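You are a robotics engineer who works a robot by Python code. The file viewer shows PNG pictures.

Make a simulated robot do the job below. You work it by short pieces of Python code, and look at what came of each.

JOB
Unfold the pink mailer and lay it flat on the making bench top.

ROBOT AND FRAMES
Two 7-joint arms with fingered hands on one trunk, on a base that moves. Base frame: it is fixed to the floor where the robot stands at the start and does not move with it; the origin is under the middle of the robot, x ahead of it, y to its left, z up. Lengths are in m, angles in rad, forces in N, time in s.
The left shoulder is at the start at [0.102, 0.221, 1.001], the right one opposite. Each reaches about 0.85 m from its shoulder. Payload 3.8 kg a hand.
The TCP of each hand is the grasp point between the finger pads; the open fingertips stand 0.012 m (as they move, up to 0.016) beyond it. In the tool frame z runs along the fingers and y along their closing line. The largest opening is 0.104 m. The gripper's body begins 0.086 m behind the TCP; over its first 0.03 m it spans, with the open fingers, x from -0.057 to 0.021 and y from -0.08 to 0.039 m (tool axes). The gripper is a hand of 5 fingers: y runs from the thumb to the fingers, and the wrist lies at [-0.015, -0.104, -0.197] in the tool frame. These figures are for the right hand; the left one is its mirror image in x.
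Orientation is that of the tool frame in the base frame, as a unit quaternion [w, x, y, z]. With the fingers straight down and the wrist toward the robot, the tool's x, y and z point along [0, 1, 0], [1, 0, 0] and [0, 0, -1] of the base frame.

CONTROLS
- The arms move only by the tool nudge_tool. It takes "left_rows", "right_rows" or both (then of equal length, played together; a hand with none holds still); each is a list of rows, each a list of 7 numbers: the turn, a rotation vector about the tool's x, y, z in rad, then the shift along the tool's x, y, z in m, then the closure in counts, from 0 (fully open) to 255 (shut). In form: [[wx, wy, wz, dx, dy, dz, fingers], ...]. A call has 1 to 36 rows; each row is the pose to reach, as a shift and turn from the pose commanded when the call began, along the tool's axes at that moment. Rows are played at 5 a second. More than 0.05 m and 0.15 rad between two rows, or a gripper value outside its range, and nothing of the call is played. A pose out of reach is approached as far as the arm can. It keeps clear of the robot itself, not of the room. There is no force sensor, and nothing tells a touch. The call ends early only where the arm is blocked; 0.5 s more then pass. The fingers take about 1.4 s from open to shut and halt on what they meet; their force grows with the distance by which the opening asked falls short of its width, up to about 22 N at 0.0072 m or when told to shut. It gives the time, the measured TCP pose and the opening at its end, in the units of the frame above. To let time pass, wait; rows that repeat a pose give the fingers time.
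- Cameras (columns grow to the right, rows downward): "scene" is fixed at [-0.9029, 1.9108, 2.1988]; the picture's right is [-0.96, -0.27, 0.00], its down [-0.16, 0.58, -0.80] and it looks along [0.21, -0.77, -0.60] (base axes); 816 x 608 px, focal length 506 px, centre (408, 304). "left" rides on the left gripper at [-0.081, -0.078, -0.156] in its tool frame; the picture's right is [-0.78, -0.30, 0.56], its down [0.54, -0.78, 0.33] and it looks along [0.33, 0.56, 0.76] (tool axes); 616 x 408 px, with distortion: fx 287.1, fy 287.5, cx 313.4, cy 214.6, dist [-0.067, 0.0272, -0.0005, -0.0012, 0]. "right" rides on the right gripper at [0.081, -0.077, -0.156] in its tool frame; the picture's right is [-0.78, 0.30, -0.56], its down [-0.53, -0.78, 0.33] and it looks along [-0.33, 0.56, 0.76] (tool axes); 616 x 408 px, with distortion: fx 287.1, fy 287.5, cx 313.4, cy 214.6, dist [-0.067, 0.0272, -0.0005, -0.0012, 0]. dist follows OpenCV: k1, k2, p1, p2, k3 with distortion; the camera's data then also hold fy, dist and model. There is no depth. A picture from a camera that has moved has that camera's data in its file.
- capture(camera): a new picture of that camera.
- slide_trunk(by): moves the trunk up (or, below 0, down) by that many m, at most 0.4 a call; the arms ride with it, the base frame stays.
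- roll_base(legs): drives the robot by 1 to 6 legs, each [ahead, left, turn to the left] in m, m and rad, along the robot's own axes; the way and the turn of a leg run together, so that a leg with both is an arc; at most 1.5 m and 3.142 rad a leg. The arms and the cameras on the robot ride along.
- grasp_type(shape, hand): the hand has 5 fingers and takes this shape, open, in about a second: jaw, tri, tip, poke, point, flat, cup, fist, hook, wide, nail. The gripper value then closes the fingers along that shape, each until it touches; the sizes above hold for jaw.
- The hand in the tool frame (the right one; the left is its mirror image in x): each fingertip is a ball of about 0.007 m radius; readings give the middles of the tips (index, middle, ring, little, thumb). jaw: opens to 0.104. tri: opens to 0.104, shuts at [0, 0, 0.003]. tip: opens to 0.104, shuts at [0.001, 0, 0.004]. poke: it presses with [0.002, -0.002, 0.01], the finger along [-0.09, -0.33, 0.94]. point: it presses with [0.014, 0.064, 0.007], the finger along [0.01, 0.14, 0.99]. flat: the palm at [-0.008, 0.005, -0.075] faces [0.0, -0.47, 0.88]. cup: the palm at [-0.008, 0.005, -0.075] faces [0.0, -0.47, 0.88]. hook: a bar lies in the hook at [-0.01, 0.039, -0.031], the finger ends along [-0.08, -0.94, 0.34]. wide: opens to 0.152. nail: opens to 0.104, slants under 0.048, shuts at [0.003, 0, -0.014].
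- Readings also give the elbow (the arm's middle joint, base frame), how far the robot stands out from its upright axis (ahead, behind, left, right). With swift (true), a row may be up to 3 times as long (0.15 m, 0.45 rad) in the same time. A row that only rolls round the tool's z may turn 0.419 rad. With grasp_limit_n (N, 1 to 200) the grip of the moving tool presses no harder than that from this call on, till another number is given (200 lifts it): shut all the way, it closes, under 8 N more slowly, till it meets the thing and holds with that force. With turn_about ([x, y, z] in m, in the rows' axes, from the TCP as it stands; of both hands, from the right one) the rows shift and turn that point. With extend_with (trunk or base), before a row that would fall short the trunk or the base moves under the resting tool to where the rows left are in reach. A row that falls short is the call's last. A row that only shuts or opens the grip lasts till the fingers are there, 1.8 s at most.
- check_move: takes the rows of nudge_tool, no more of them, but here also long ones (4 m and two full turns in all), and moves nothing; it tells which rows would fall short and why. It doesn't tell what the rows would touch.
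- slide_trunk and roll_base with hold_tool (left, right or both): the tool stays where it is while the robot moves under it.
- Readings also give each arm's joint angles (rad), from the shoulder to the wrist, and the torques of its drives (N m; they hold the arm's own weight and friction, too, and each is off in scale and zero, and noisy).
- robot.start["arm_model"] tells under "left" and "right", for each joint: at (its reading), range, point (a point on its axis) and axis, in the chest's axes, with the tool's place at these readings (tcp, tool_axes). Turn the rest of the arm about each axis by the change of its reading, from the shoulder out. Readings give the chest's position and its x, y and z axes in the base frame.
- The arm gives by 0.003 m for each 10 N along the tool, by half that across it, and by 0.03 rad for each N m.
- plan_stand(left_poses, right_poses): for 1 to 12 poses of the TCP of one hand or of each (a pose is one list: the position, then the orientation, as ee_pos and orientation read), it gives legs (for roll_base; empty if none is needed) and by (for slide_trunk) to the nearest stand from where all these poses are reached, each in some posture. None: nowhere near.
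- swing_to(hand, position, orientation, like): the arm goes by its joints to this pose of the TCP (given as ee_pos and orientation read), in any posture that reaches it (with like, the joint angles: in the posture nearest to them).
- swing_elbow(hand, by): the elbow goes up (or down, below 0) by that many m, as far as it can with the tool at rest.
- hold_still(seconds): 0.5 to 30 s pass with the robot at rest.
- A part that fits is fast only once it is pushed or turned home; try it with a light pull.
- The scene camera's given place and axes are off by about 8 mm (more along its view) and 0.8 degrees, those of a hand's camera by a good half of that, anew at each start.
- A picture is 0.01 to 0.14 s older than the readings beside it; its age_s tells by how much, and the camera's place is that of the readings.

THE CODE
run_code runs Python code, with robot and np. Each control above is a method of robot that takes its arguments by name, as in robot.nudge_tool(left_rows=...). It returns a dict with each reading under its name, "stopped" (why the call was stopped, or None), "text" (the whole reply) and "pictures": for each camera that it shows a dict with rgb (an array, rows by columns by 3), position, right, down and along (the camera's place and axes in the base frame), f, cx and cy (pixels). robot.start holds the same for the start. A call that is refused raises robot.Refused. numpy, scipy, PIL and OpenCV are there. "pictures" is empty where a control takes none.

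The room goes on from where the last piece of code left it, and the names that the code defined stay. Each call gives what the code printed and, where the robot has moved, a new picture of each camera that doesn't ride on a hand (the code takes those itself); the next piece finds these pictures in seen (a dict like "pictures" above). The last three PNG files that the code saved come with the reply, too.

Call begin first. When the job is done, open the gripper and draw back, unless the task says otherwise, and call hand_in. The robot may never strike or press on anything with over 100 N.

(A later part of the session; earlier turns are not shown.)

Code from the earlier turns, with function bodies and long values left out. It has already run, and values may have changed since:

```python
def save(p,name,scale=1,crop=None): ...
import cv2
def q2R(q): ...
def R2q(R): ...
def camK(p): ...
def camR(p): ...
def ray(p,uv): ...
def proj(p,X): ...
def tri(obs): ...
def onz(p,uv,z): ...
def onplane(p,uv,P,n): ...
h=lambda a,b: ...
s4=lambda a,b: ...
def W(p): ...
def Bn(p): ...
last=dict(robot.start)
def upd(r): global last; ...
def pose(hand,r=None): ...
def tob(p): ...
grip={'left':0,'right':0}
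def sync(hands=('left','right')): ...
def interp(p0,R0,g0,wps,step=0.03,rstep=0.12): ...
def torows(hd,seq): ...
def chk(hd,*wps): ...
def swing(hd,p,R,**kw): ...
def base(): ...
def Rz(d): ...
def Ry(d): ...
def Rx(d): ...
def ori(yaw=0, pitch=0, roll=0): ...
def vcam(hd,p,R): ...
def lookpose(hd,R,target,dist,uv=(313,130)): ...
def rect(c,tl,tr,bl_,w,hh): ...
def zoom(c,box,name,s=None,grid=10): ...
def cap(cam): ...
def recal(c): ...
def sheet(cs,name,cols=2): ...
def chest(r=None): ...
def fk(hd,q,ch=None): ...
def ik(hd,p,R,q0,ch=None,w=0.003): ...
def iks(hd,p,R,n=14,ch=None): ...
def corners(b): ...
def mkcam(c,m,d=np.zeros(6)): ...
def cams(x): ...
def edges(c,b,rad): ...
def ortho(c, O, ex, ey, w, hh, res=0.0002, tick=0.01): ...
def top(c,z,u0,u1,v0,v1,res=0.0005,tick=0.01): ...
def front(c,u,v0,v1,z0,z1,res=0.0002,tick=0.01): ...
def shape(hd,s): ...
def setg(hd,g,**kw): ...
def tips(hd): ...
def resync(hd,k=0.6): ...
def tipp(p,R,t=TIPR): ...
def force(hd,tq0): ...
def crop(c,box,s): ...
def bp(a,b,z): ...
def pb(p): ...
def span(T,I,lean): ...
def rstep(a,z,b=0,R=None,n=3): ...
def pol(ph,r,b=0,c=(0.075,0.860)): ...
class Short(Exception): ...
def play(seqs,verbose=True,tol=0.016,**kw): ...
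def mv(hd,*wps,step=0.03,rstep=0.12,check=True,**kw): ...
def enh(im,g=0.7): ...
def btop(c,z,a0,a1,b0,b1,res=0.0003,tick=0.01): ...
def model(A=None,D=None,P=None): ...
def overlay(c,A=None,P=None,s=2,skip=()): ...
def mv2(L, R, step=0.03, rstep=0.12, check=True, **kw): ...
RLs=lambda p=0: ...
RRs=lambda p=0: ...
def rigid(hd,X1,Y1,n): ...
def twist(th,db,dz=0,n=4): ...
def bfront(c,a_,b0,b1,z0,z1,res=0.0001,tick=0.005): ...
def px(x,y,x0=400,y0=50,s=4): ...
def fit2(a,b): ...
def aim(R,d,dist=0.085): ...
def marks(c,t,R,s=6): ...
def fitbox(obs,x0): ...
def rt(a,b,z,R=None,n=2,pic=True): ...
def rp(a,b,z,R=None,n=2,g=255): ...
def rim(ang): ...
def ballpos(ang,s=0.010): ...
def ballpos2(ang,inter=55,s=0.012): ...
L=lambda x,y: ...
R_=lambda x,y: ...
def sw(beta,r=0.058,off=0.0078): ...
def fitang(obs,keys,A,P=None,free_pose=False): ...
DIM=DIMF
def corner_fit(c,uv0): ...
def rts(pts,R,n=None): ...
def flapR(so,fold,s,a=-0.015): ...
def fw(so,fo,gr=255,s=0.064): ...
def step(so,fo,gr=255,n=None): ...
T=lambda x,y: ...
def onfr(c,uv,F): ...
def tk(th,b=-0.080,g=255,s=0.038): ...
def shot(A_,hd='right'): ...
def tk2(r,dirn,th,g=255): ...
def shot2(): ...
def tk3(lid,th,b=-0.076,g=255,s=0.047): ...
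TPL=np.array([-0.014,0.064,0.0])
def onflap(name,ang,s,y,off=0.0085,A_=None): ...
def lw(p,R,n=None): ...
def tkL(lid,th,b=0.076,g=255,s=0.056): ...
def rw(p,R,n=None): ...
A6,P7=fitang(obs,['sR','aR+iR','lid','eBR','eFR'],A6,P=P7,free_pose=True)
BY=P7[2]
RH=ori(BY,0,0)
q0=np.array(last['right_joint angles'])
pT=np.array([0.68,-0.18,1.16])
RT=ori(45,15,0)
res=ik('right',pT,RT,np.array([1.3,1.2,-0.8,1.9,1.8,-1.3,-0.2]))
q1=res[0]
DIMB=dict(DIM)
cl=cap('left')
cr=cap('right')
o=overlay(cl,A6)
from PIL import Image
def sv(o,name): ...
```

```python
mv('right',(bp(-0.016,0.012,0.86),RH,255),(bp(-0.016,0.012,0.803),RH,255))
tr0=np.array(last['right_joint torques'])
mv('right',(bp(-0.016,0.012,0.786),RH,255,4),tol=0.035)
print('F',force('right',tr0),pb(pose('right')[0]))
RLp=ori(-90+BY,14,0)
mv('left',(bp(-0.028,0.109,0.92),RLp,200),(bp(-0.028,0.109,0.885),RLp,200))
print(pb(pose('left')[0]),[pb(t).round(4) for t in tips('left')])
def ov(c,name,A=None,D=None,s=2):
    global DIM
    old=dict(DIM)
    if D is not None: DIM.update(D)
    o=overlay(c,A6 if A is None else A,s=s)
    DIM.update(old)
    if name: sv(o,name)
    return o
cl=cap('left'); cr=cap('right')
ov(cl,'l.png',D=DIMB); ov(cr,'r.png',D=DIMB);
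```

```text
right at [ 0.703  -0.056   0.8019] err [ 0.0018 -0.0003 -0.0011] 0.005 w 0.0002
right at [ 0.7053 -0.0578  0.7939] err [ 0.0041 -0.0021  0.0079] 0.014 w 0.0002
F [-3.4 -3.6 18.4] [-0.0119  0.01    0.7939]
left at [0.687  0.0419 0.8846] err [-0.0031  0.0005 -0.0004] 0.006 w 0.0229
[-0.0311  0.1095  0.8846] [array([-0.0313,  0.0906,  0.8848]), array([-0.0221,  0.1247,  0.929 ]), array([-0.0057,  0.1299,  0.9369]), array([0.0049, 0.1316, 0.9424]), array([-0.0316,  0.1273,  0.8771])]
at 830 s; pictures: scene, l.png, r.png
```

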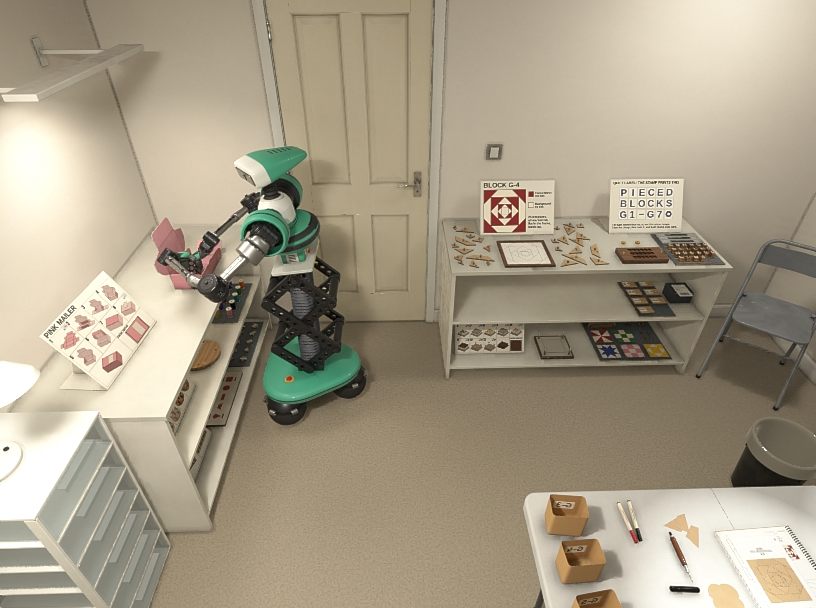

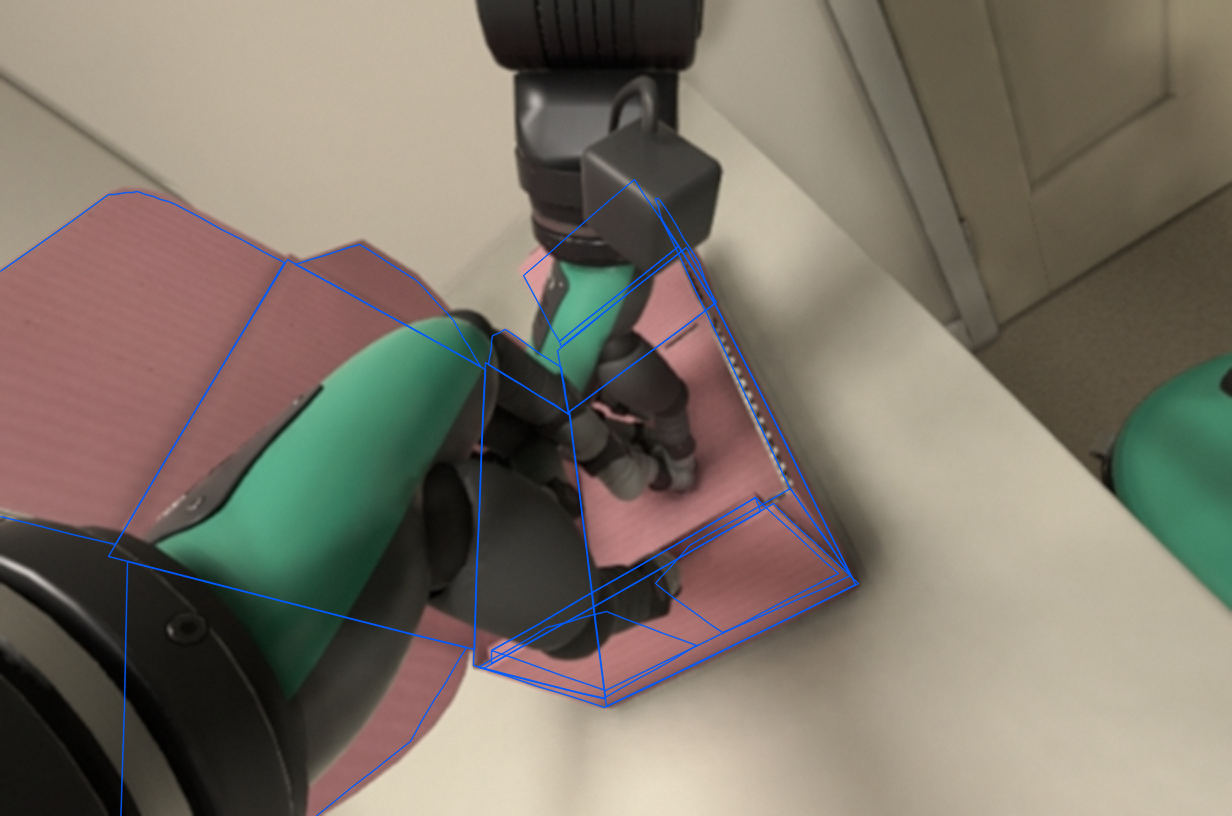

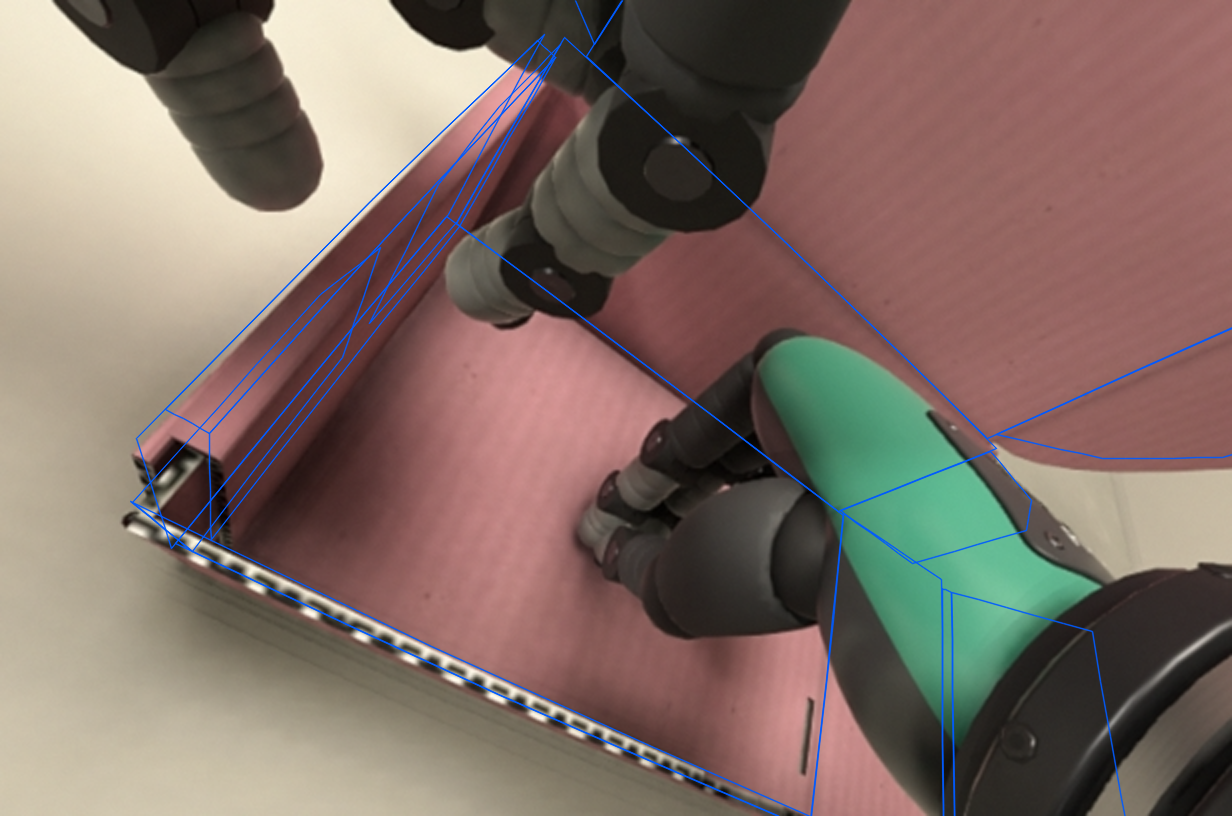

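```python
mv('left',(bp(-0.026,0.108,0.875),RLp,200),(bp(-0.026,0.108,0.863),RLp,200,2))
t0=np.array(last['left_joint torques'])
print(pb(pose('left')[0]),[pb(t).round(4) for t in tips('left')])
mv('right',(bp(-0.018,0.013,0.775),RH,255,3),tol=0.035)
print('F',force('right',tr0),pb(pose('right')[0]))
setg('left',255,grasp_limit_n=200)
print(last['left_width'],pb(pose('left')[0]),[pb(t).round(4) for t in tips('left')],force('left',t0))
cl=cap('left'); cr=cap('right')
ov(cr,'r.png',D=DIMB);
```

```text
left at [0.6896 0.0409 0.864 ] err [-0.0025  0.0005  0.001 ] 0.006 w 0.0229
[-0.0285  0.1085  0.864 ] [array([-0.0287,  0.0896,  0.8642]), array([-0.0195,  0.1237,  0.9084]), array([-0.003 ,  0.1289,  0.9163]), array([0.0076, 0.1306, 0.9218]), array([-0.029 ,  0.1263,  0.8565])]
right at [ 0.7056 -0.0576  0.7935] err [ 0.0064 -0.0029  0.0185] 0.03 w 0.0002
F [-0.3 -6.  35. ] [-0.0116  0.0102  0.7935]
0.0051 [-0.0279  0.1082  0.8639] [array([-0.0301,  0.103 ,  0.8605]), array([-0.019 ,  0.1251,  0.92  ]), array([-0.0031,  0.1297,  0.9252]), array([0.0096, 0.1311, 0.9307]), array([-0.0279,  0.1208,  0.8589])] [-3.2  2.2 -0.4]
at 835 s; pictures: scene, r.png
```

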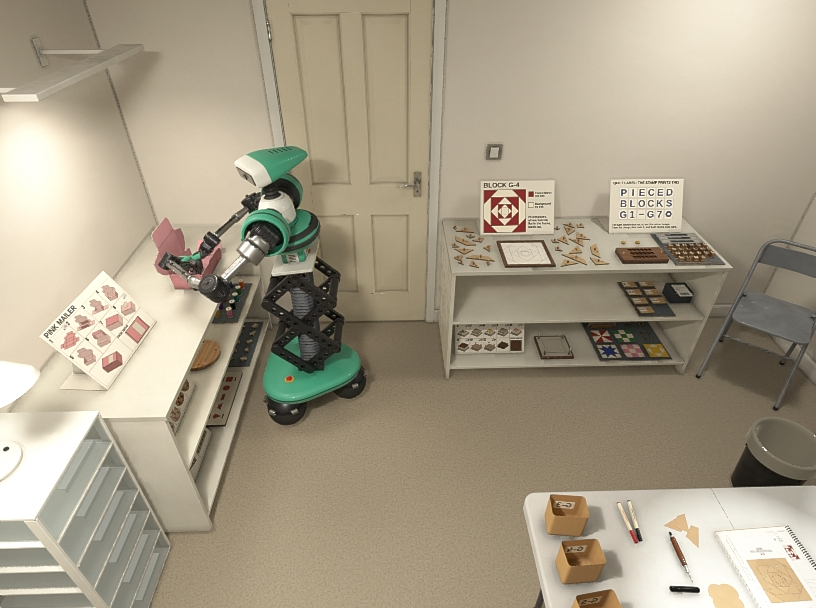

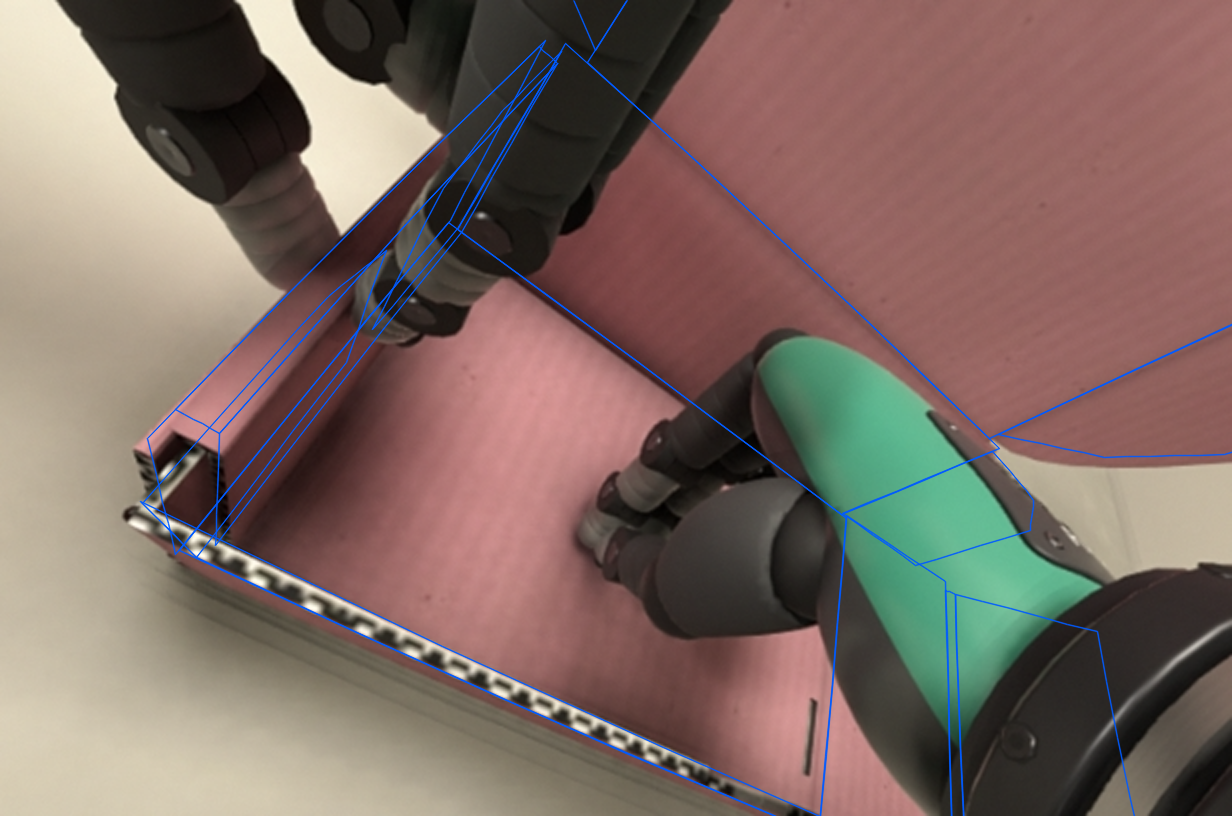

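```python
ims=[]
def lp(a,b,z,R,n=2,g=255,pic=True):
    mv('left',(bp(a,b,z),R,g,n),verbose=False,tol=0.02)
    t=[pb(x).round(4) for x in tips('left')]
    print('tcp',pb(pose('left')[0]).round(4),'idx',t[0],'th',t[4],'w',last['left_width'],'F',force('left',t0))
    if pic: ims.append(cap('right'))
for z in [0.866,0.869,0.872,0.874]:
    lp(-0.026,0.109,z,RLp)
sheet(ims,'s.png')
```

```text
tcp [-0.0279  0.1083  0.8643] idx [-0.0301  0.1031  0.8609] th [-0.0279  0.1209  0.8593] w 0.005 F [-1.6 -1.9 -7.4]
tcp [-0.0294  0.1093  0.8638] idx [-0.0315  0.1041  0.8604] th [-0.0293  0.1218  0.8588] w 0.005 F [ -1.1  -2.8 -12.5]
tcp [-0.027   0.1106  0.8649] idx [-0.0291  0.1055  0.8615] th [-0.0272  0.1235  0.8596] w 0.0046 F [ -2.1   0.2 -16.7]
tcp [-0.0282  0.1104  0.8748] idx [-0.0305  0.1061  0.8718] th [-0.0269  0.1187  0.8701] w 0.0 F [-1.   2.   1.7]
at 837 s; pictures: scene, s.png
```

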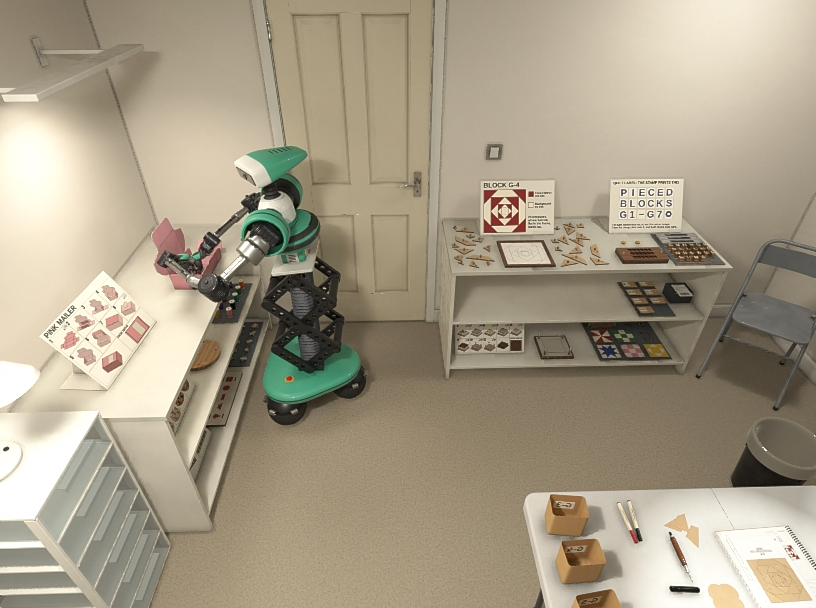

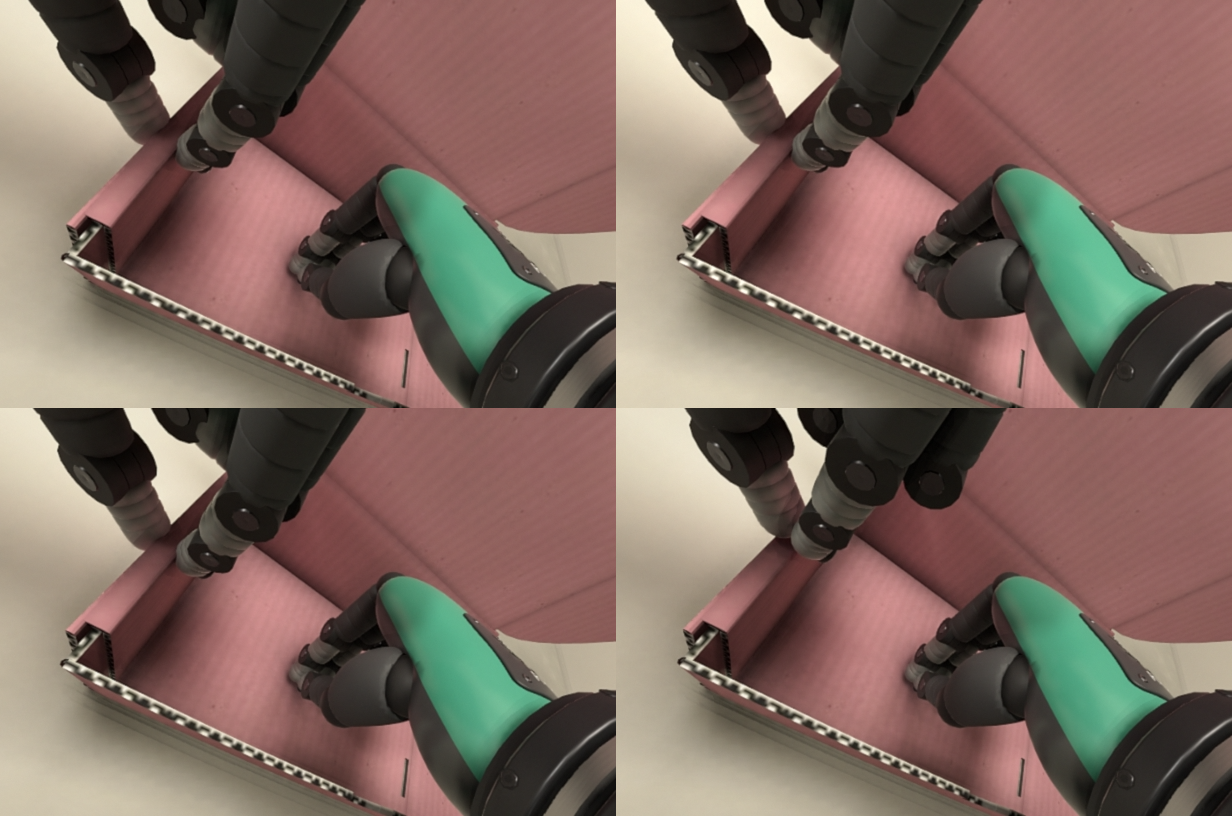

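```python
mv('left',(bp(-0.026,0.109,0.885),RLp,200,3))
cr=cap('right'); save(cr,'r.png',4,(30,40,330,300))
cl=cap('left'); ov(cl,'l.png',D=DIMB);
```

```text
left at [0.691  0.0409 0.8854] err [-0.0011 -0.0005  0.0004] 0.007 w 0.0231
at 839 s; pictures: scene, r.png, l.png
```

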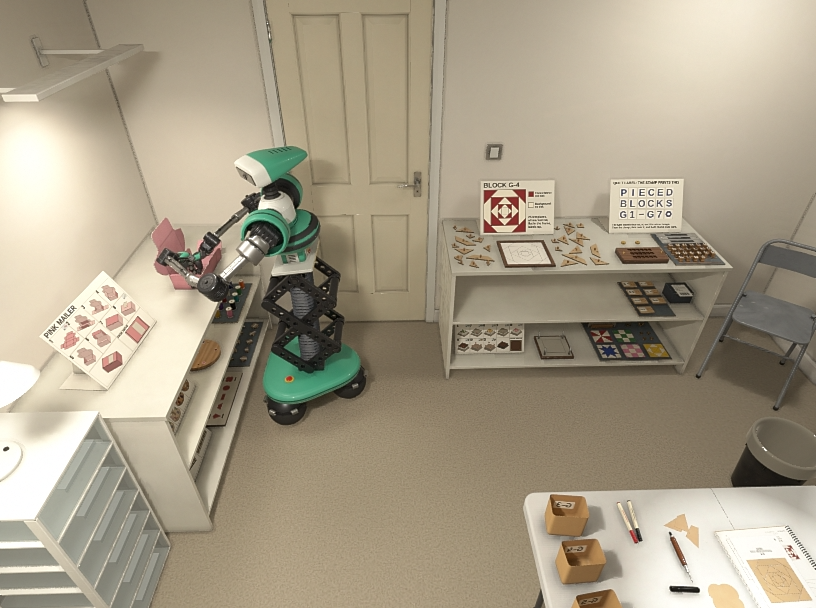

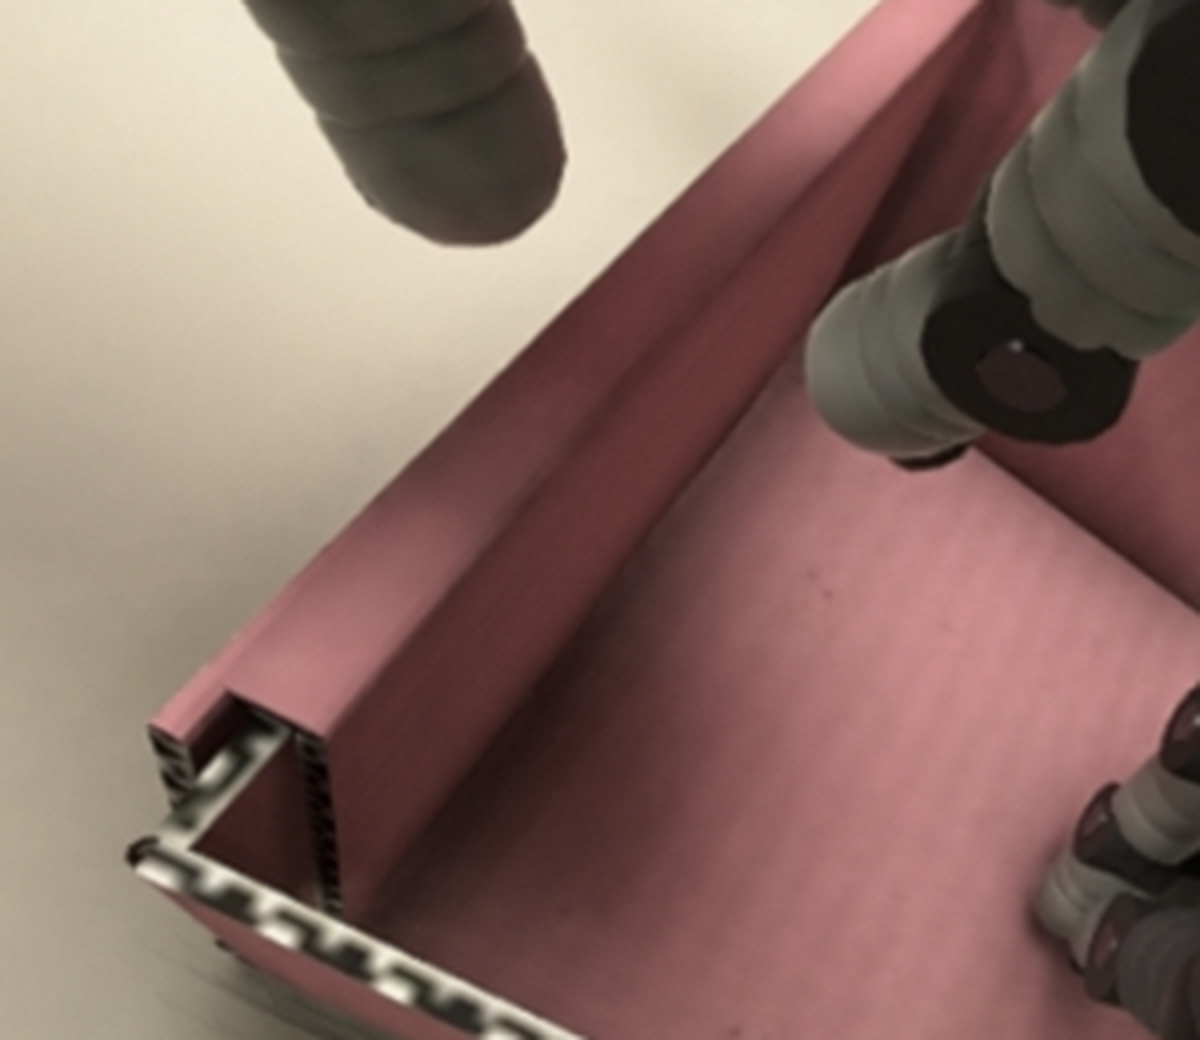

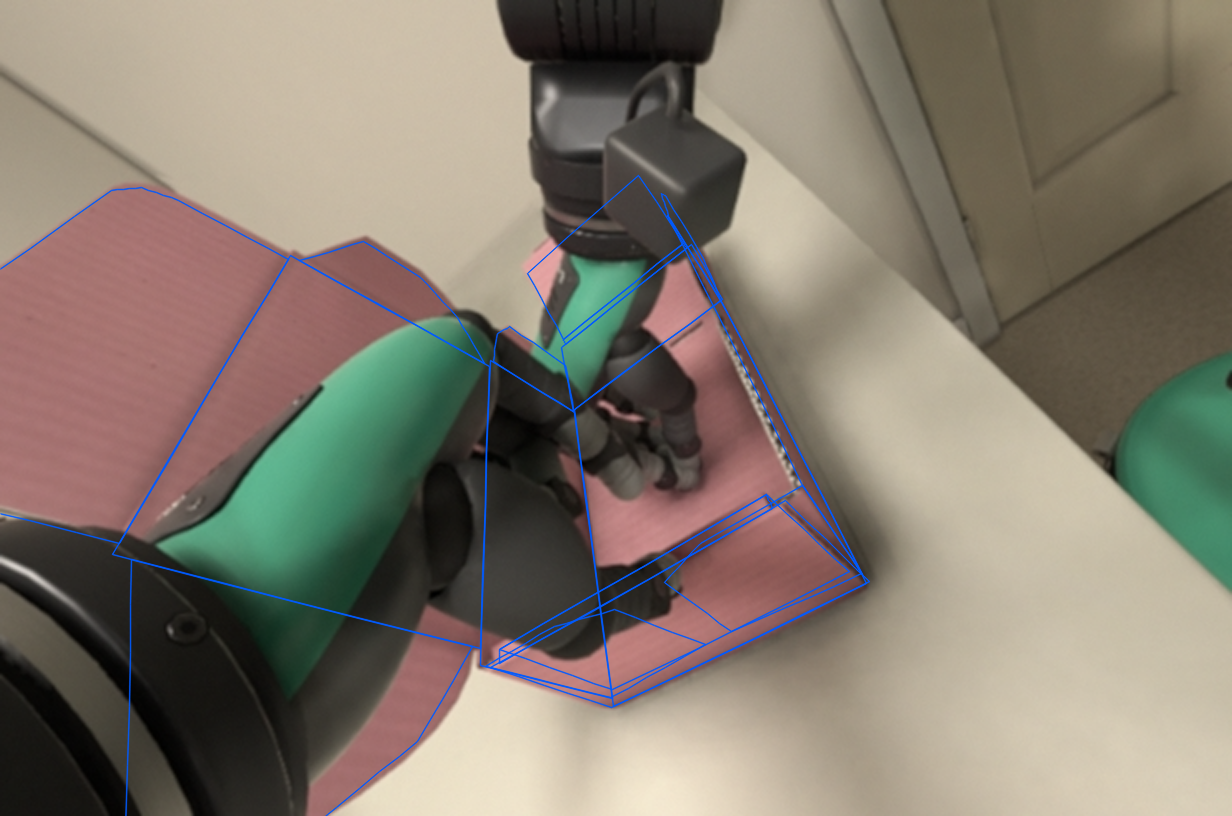

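```python
R0=ori(-90+BY,0,0)
mv('left',(bp(-0.026,0.1105,0.88),R0,200),(bp(-0.026,0.1105,0.8605),R0,200,3))
t0=np.array(last['left_joint torques'])
setg('left',255,grasp_limit_n=200)
print(last['left_width'],pb(pose('left')[0]),[pb(t).round(4) for t in tips('left')],force('left',t0))
ims=[cap('right')]
p0=np.array([-0.026,0.1105,0.8605]); piv=np.array([-0.026,0.1135,0.8585])
def rollp(deg,dz=0):
    th=np.radians(deg); d=p0-piv
    # pitch up raises the -b side
    b=d[1]*np.cos(th)+d[2]*np.sin(th); z=-d[1]*np.sin(th)+d[2]*np.cos(th)
    return (piv[0],piv[1]+b,piv[2]+z+dz)
for dg in [8,16,24]:
    lp(*rollp(dg,0.001),ori(-90+BY,dg,0))
def sheetc(ims,name,box=(30,60,260,290),s=2,cols=2):
    tl=[cv2.resize(c['rgb'][box[1]:box[3],box[0]:box[2]],None,fx=s,fy=s,interpolation=cv2.INTER_CUBIC) for c in ims]
    while len(tl)%cols: tl.append(np.zeros_like(tl[0]))
    sv(np.vstack([np.hstack(tl[i:i+cols]) for i in range(0,len(tl),cols)]),name)
sheetc(ims,'s.png',s=2.5)
```

```text
left at [0.6897 0.0436 0.86  ] err [-0.0025  0.0007 -0.0005] 0.006 w 0.0234
0.0021 [-0.0298  0.1106  0.8601] [array([-0.0315,  0.1038,  0.856 ]), array([-0.0209,  0.114 ,  0.9112]), array([-0.0058,  0.1182,  0.9186]), array([0.006 , 0.1196, 0.9247]), array([-0.0283,  0.122 ,  0.8567])] [ 0.9 -3.3 -1.3]
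tcp [-0.0282  0.1117  0.8604] idx [-0.0292  0.1037  0.8569] th [-0.0274  0.1214  0.857 ] w 0.0031 F [ 2.2 -3.1 -7.9]
tcp [-0.0291  0.1131  0.8613] idx [-0.0302  0.1046  0.8589] th [-0.0283  0.1222  0.8566] w 0.0028 F [ 2.5 -1.9 -7.5]
tcp [-0.0286  0.1126  0.8624] idx [-0.0293  0.105   0.8615] th [-0.0285  0.1205  0.8569] w 0.0029 F [ 3.1 -2.1 -6.7]
at 845 s; pictures: scene, s.png
```

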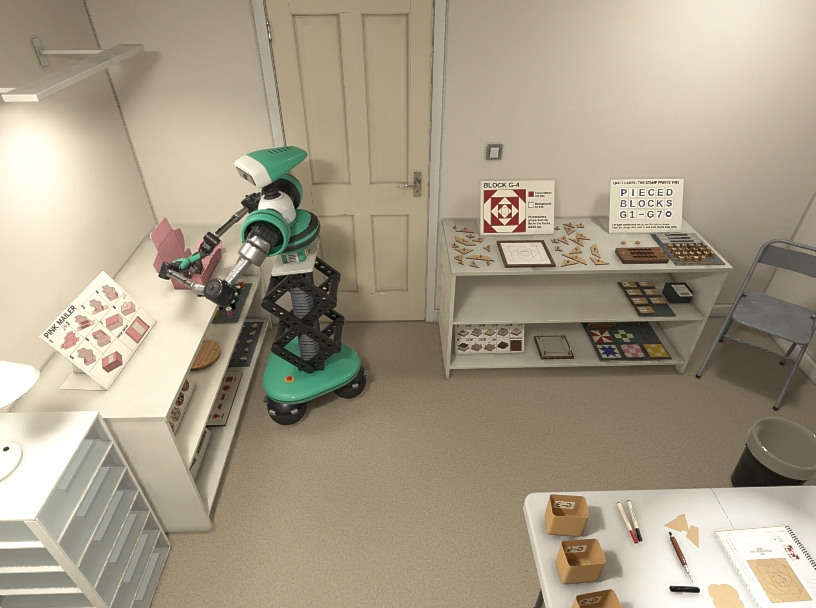

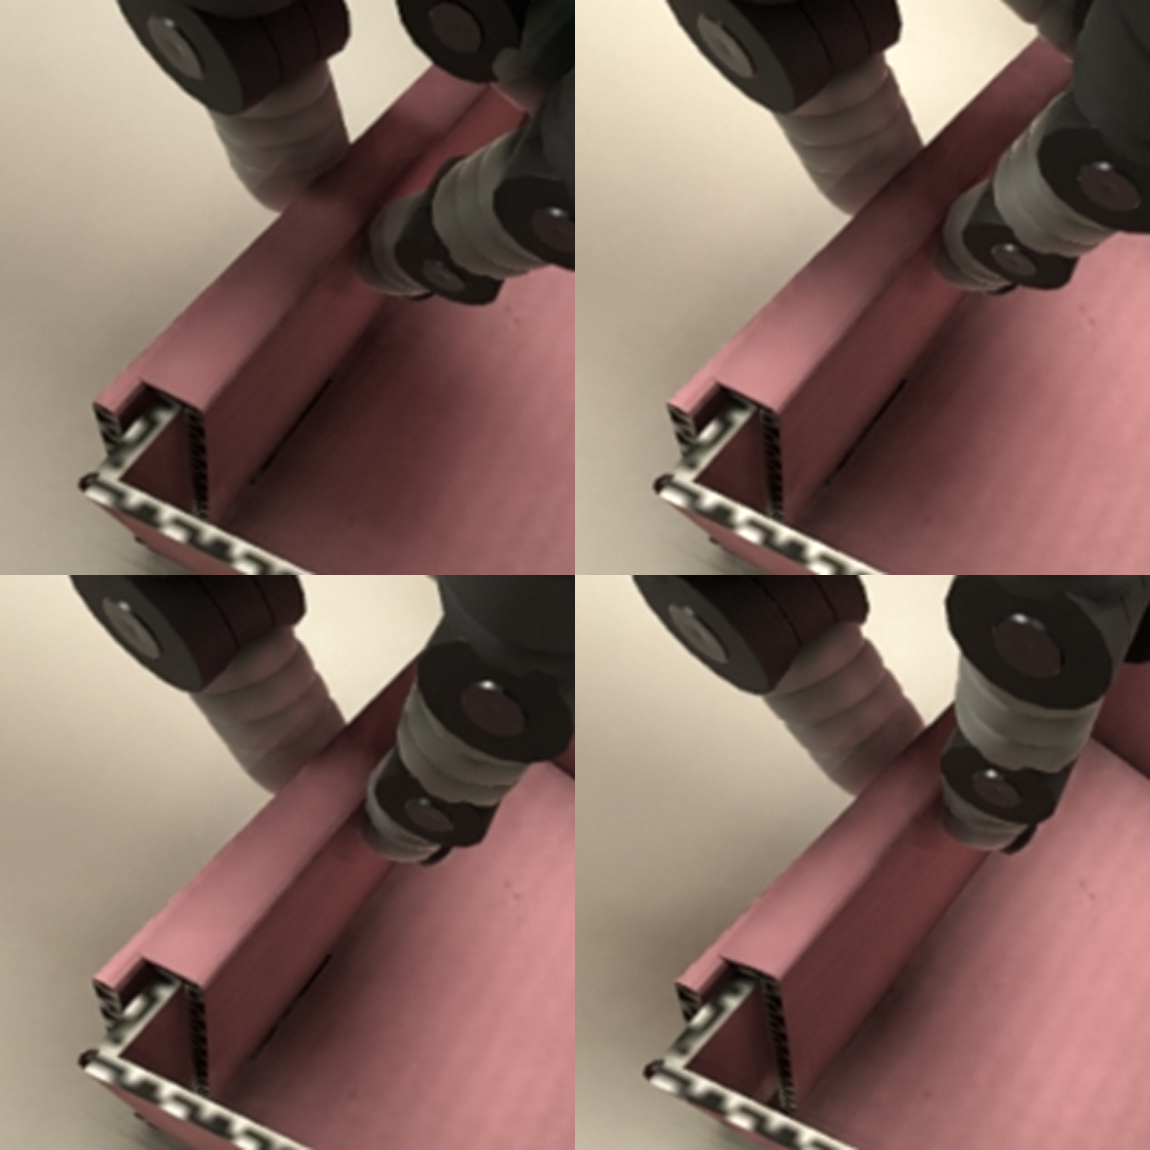

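```python
ims=[]
lp(*rollp(29,0.001),ori(-90+BY,29,0))
lp(*rollp(29,0.001),ori(-90+BY,29,0),g=200,n=4)
p_=rollp(29,0.001)
lp(p_[0],p_[1],0.89,ori(-90+BY,24,0),g=200,n=3)
sheet(ims,'s.png')
```

```text
tcp [-0.0279  0.1123  0.8619] idx [-0.0284  0.1027  0.8627] th [-0.0285  0.1208  0.8548] w 0.0028 F [ 1.2 -1.7 -5.4]
tcp [-0.0267  0.1124  0.8631] idx [-0.0261  0.0953  0.8687] th [-0.0266  0.1268  0.8513] w 0.0235 F [ 6.3 -4.5 -1.6]
tcp [-0.0273  0.1125  0.8899] idx [-0.0267  0.0949  0.8938] th [-0.0273  0.1279  0.8795] w 0.0235 F [ 5.4 -5.3 -1.1]
at 849 s; pictures: scene, s.png
```

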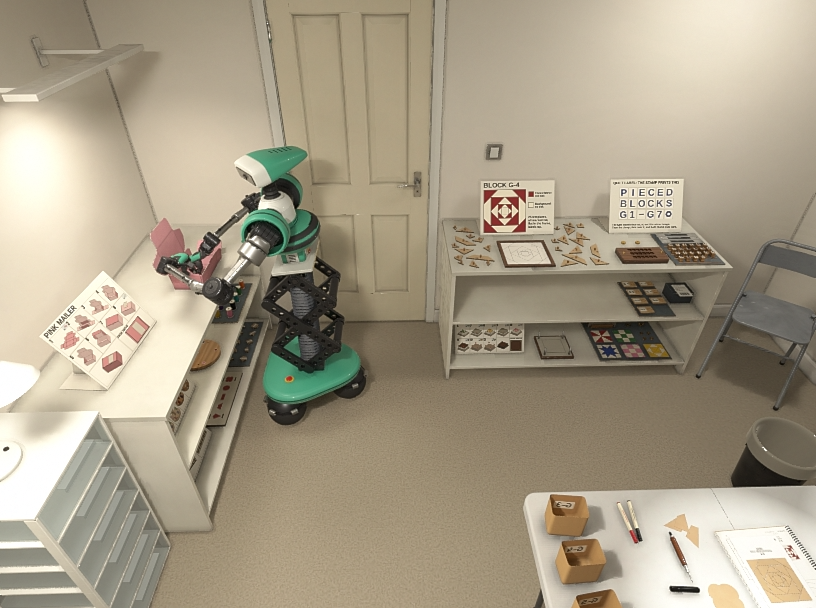

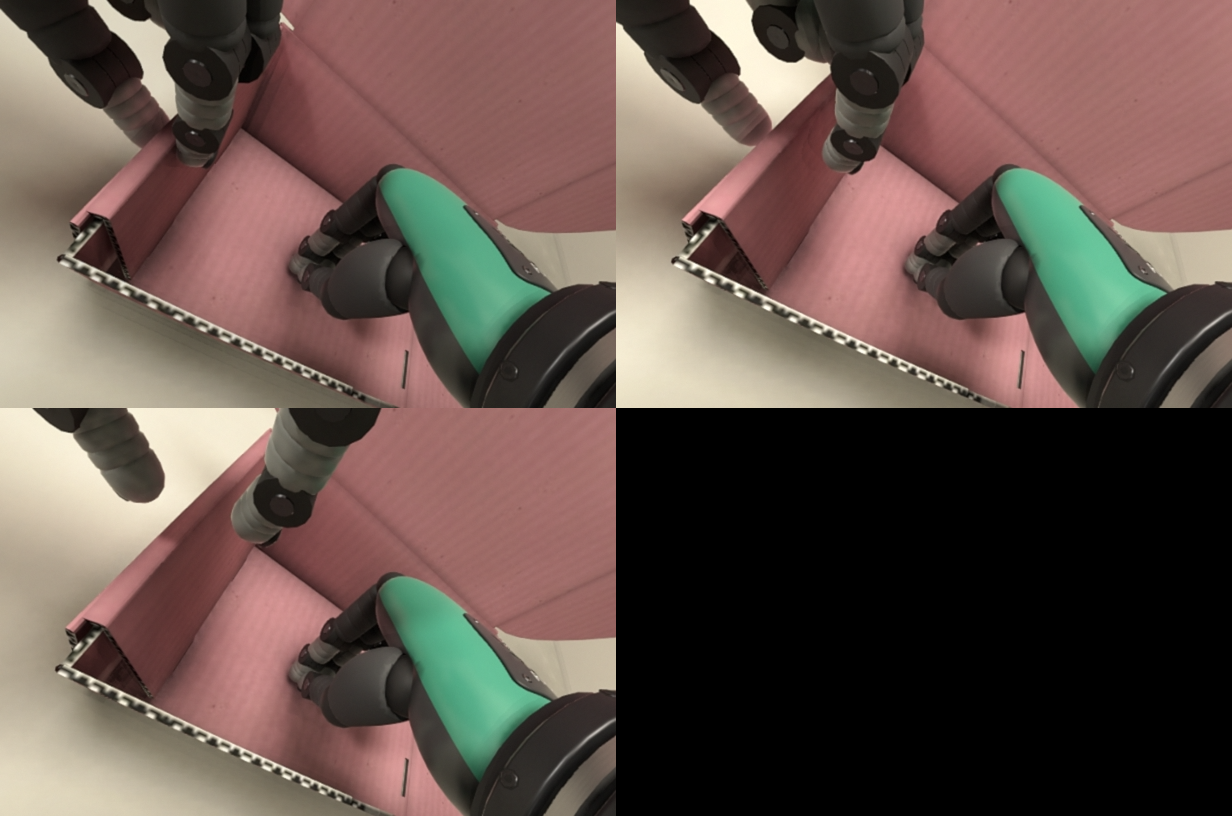

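```python
RL=ori(-90+BY,5,0)
mv('left',(bp(-0.024,0.16,0.93),RL,200))
shape('left','point')
print(lw(bp(-0.022,0.092,0.8635),RL,2), grip, TPL, last['left_fingertips'])
print([pb(t).round(4) for t in tips('left')])
cr=cap('right')
A7=dict(A6); A7.update(aL=80,iL=80)
ov(cr,'r.png',A=A7,D=DIMB);
```

```text
left at [0.6924 0.091  0.9297] err [-0.0022 -0.0014 -0.0003] 0.011 w 0.0235
(array([0.7105, 0.088 , 0.8579]), array([[ 1.    , -0.0092, -0.0008],
       [-0.0092, -0.9962, -0.0872],
       [ 0.    ,  0.0872, -0.9962]]), 0, 2) {'left': 0, 'right': 255} [-0.014  0.064  0.   ] [[-0.0139, 0.0644, -0.0012], [0.01, -0.0083, -0.0517], [0.0245, -0.0104, -0.0601], [0.0367, -0.0099, -0.0611], [-0.0176, 0.0322, -0.026]]
[array([-0.0393,  0.0941,  0.9365]), array([-0.0163,  0.171 ,  0.9806]), array([-0.0019,  0.174 ,  0.9889]), array([0.0103, 0.1737, 0.9899]), array([-0.0434,  0.1282,  0.9584])]
at 851 s; pictures: scene, r.png
```

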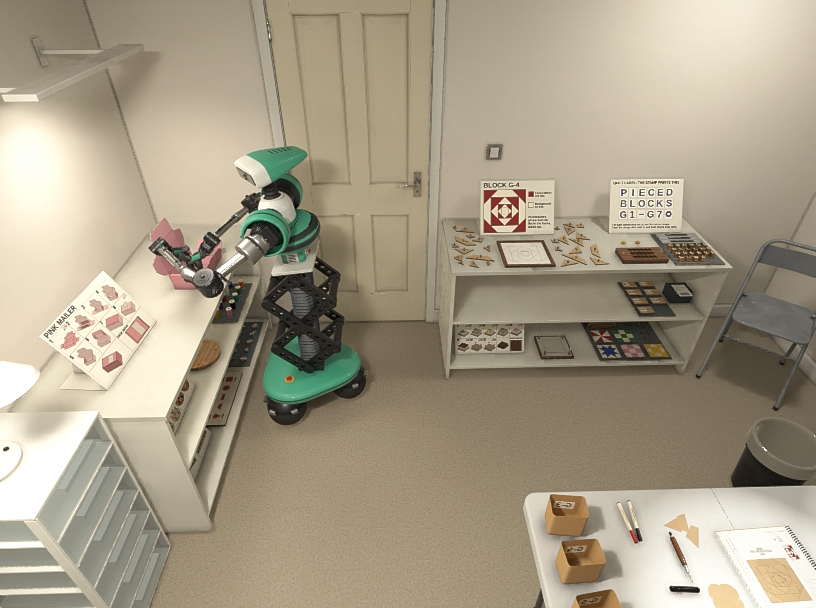

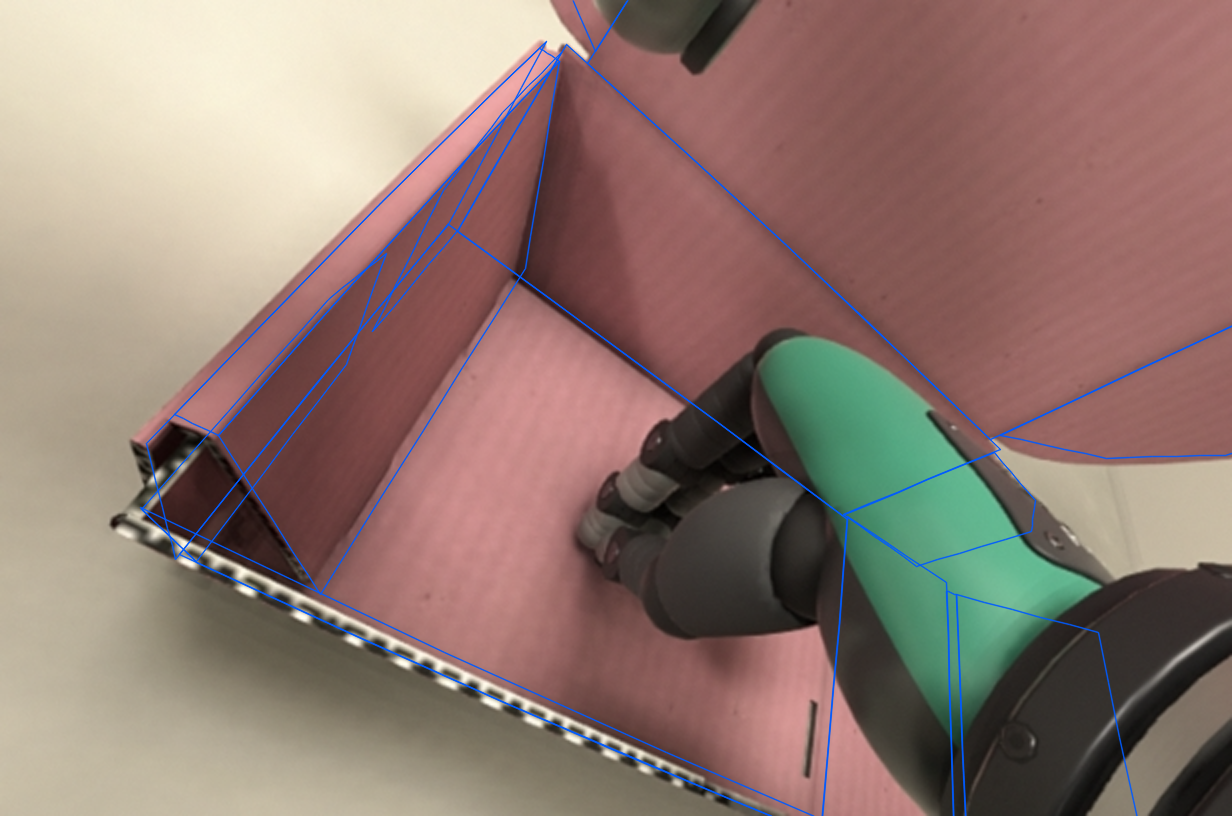

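```python
def lt(a,b,z,R=None,n=2,pic=True):
    R=RL if R is None else R
    mv('left',lw(bp(a,b,z),R,n),verbose=False,tol=0.02)
    print('tip',pb(tips('left')[0]).round(4),'F',force('left',t0))
    if pic: ims.append(cap('right'))
mv('left',lw(bp(-0.022,0.090,0.89),RL),lw(bp(-0.022,0.090,0.8645),RL,3))
t0=np.array(last['left_joint torques']); print(pb(tips('left')[0]))
ims=[]
for b,z in [(0.099,0.8638),(0.104,0.8638),(0.109,0.8642),(0.114,0.8655)]:
    lt(-0.022,b,z)
sheet(ims,'s.png')
```

```text
left at [0.7083 0.0861 0.859 ] err [-0.0023  0.0001  0.0001] 0.009 w 0.0
[-0.0236  0.0908  0.8647]
tip [-0.023   0.1011  0.8622] F [ 1.5 -2.  -0.8]
tip [-0.0238  0.1026  0.864 ] F [ 0.7 -3.1 -1.2]
tip [-0.0238  0.104   0.8649] F [ 0.3 -8.2 -1.7]
tip [-0.0235  0.1073  0.8686] F [  1.9 -11.6   0.1]
at 857 s; pictures: scene, s.png
```

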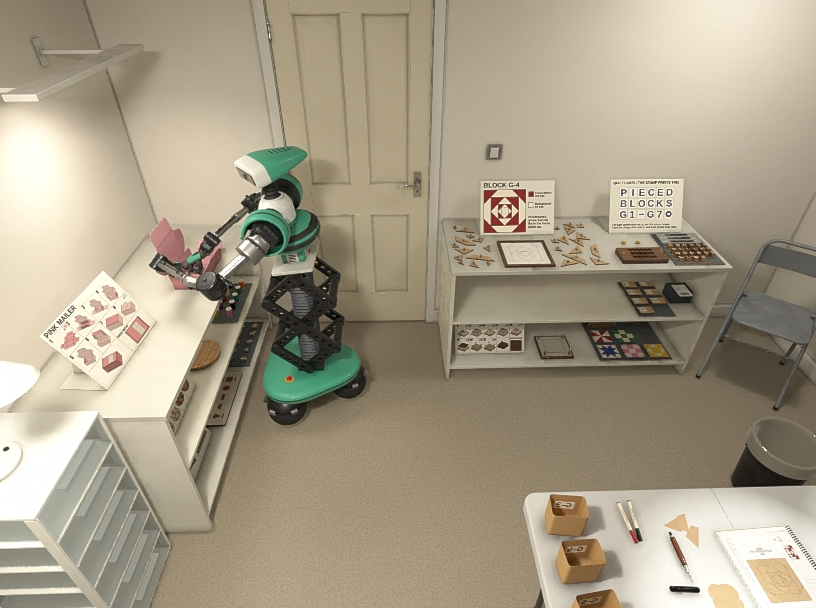

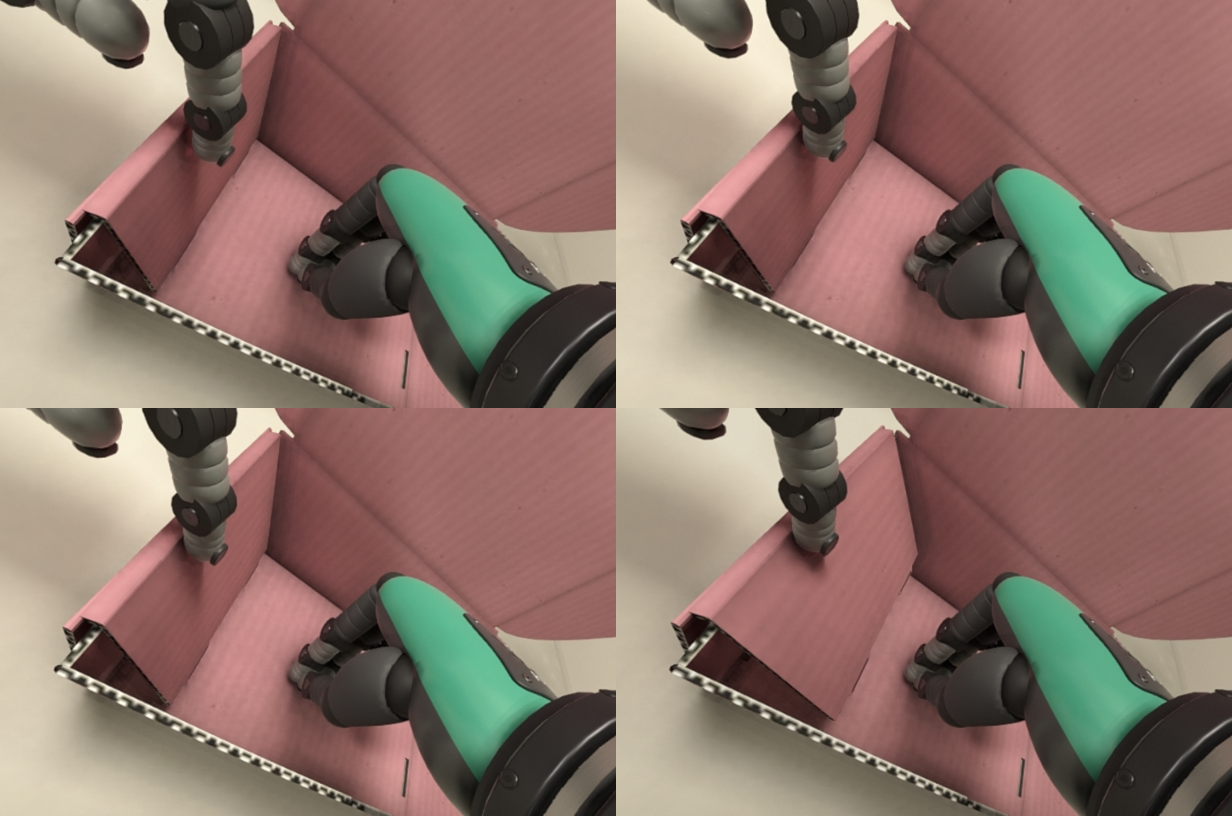

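```python
ims=[]
for b,z in [(0.118,0.8667),(0.123,0.868)]:
    lt(-0.022,b,z)
ims.append(cap('left'))
sheet(ims,'s.png')
```

```text
tip [-0.0239  0.125   0.8714] F [-0.  -5.7 11.1]
tip [-0.0237  0.13    0.868 ] F [ 0.  -2.9  7. ]
at 859 s; pictures: scene, s.png
```

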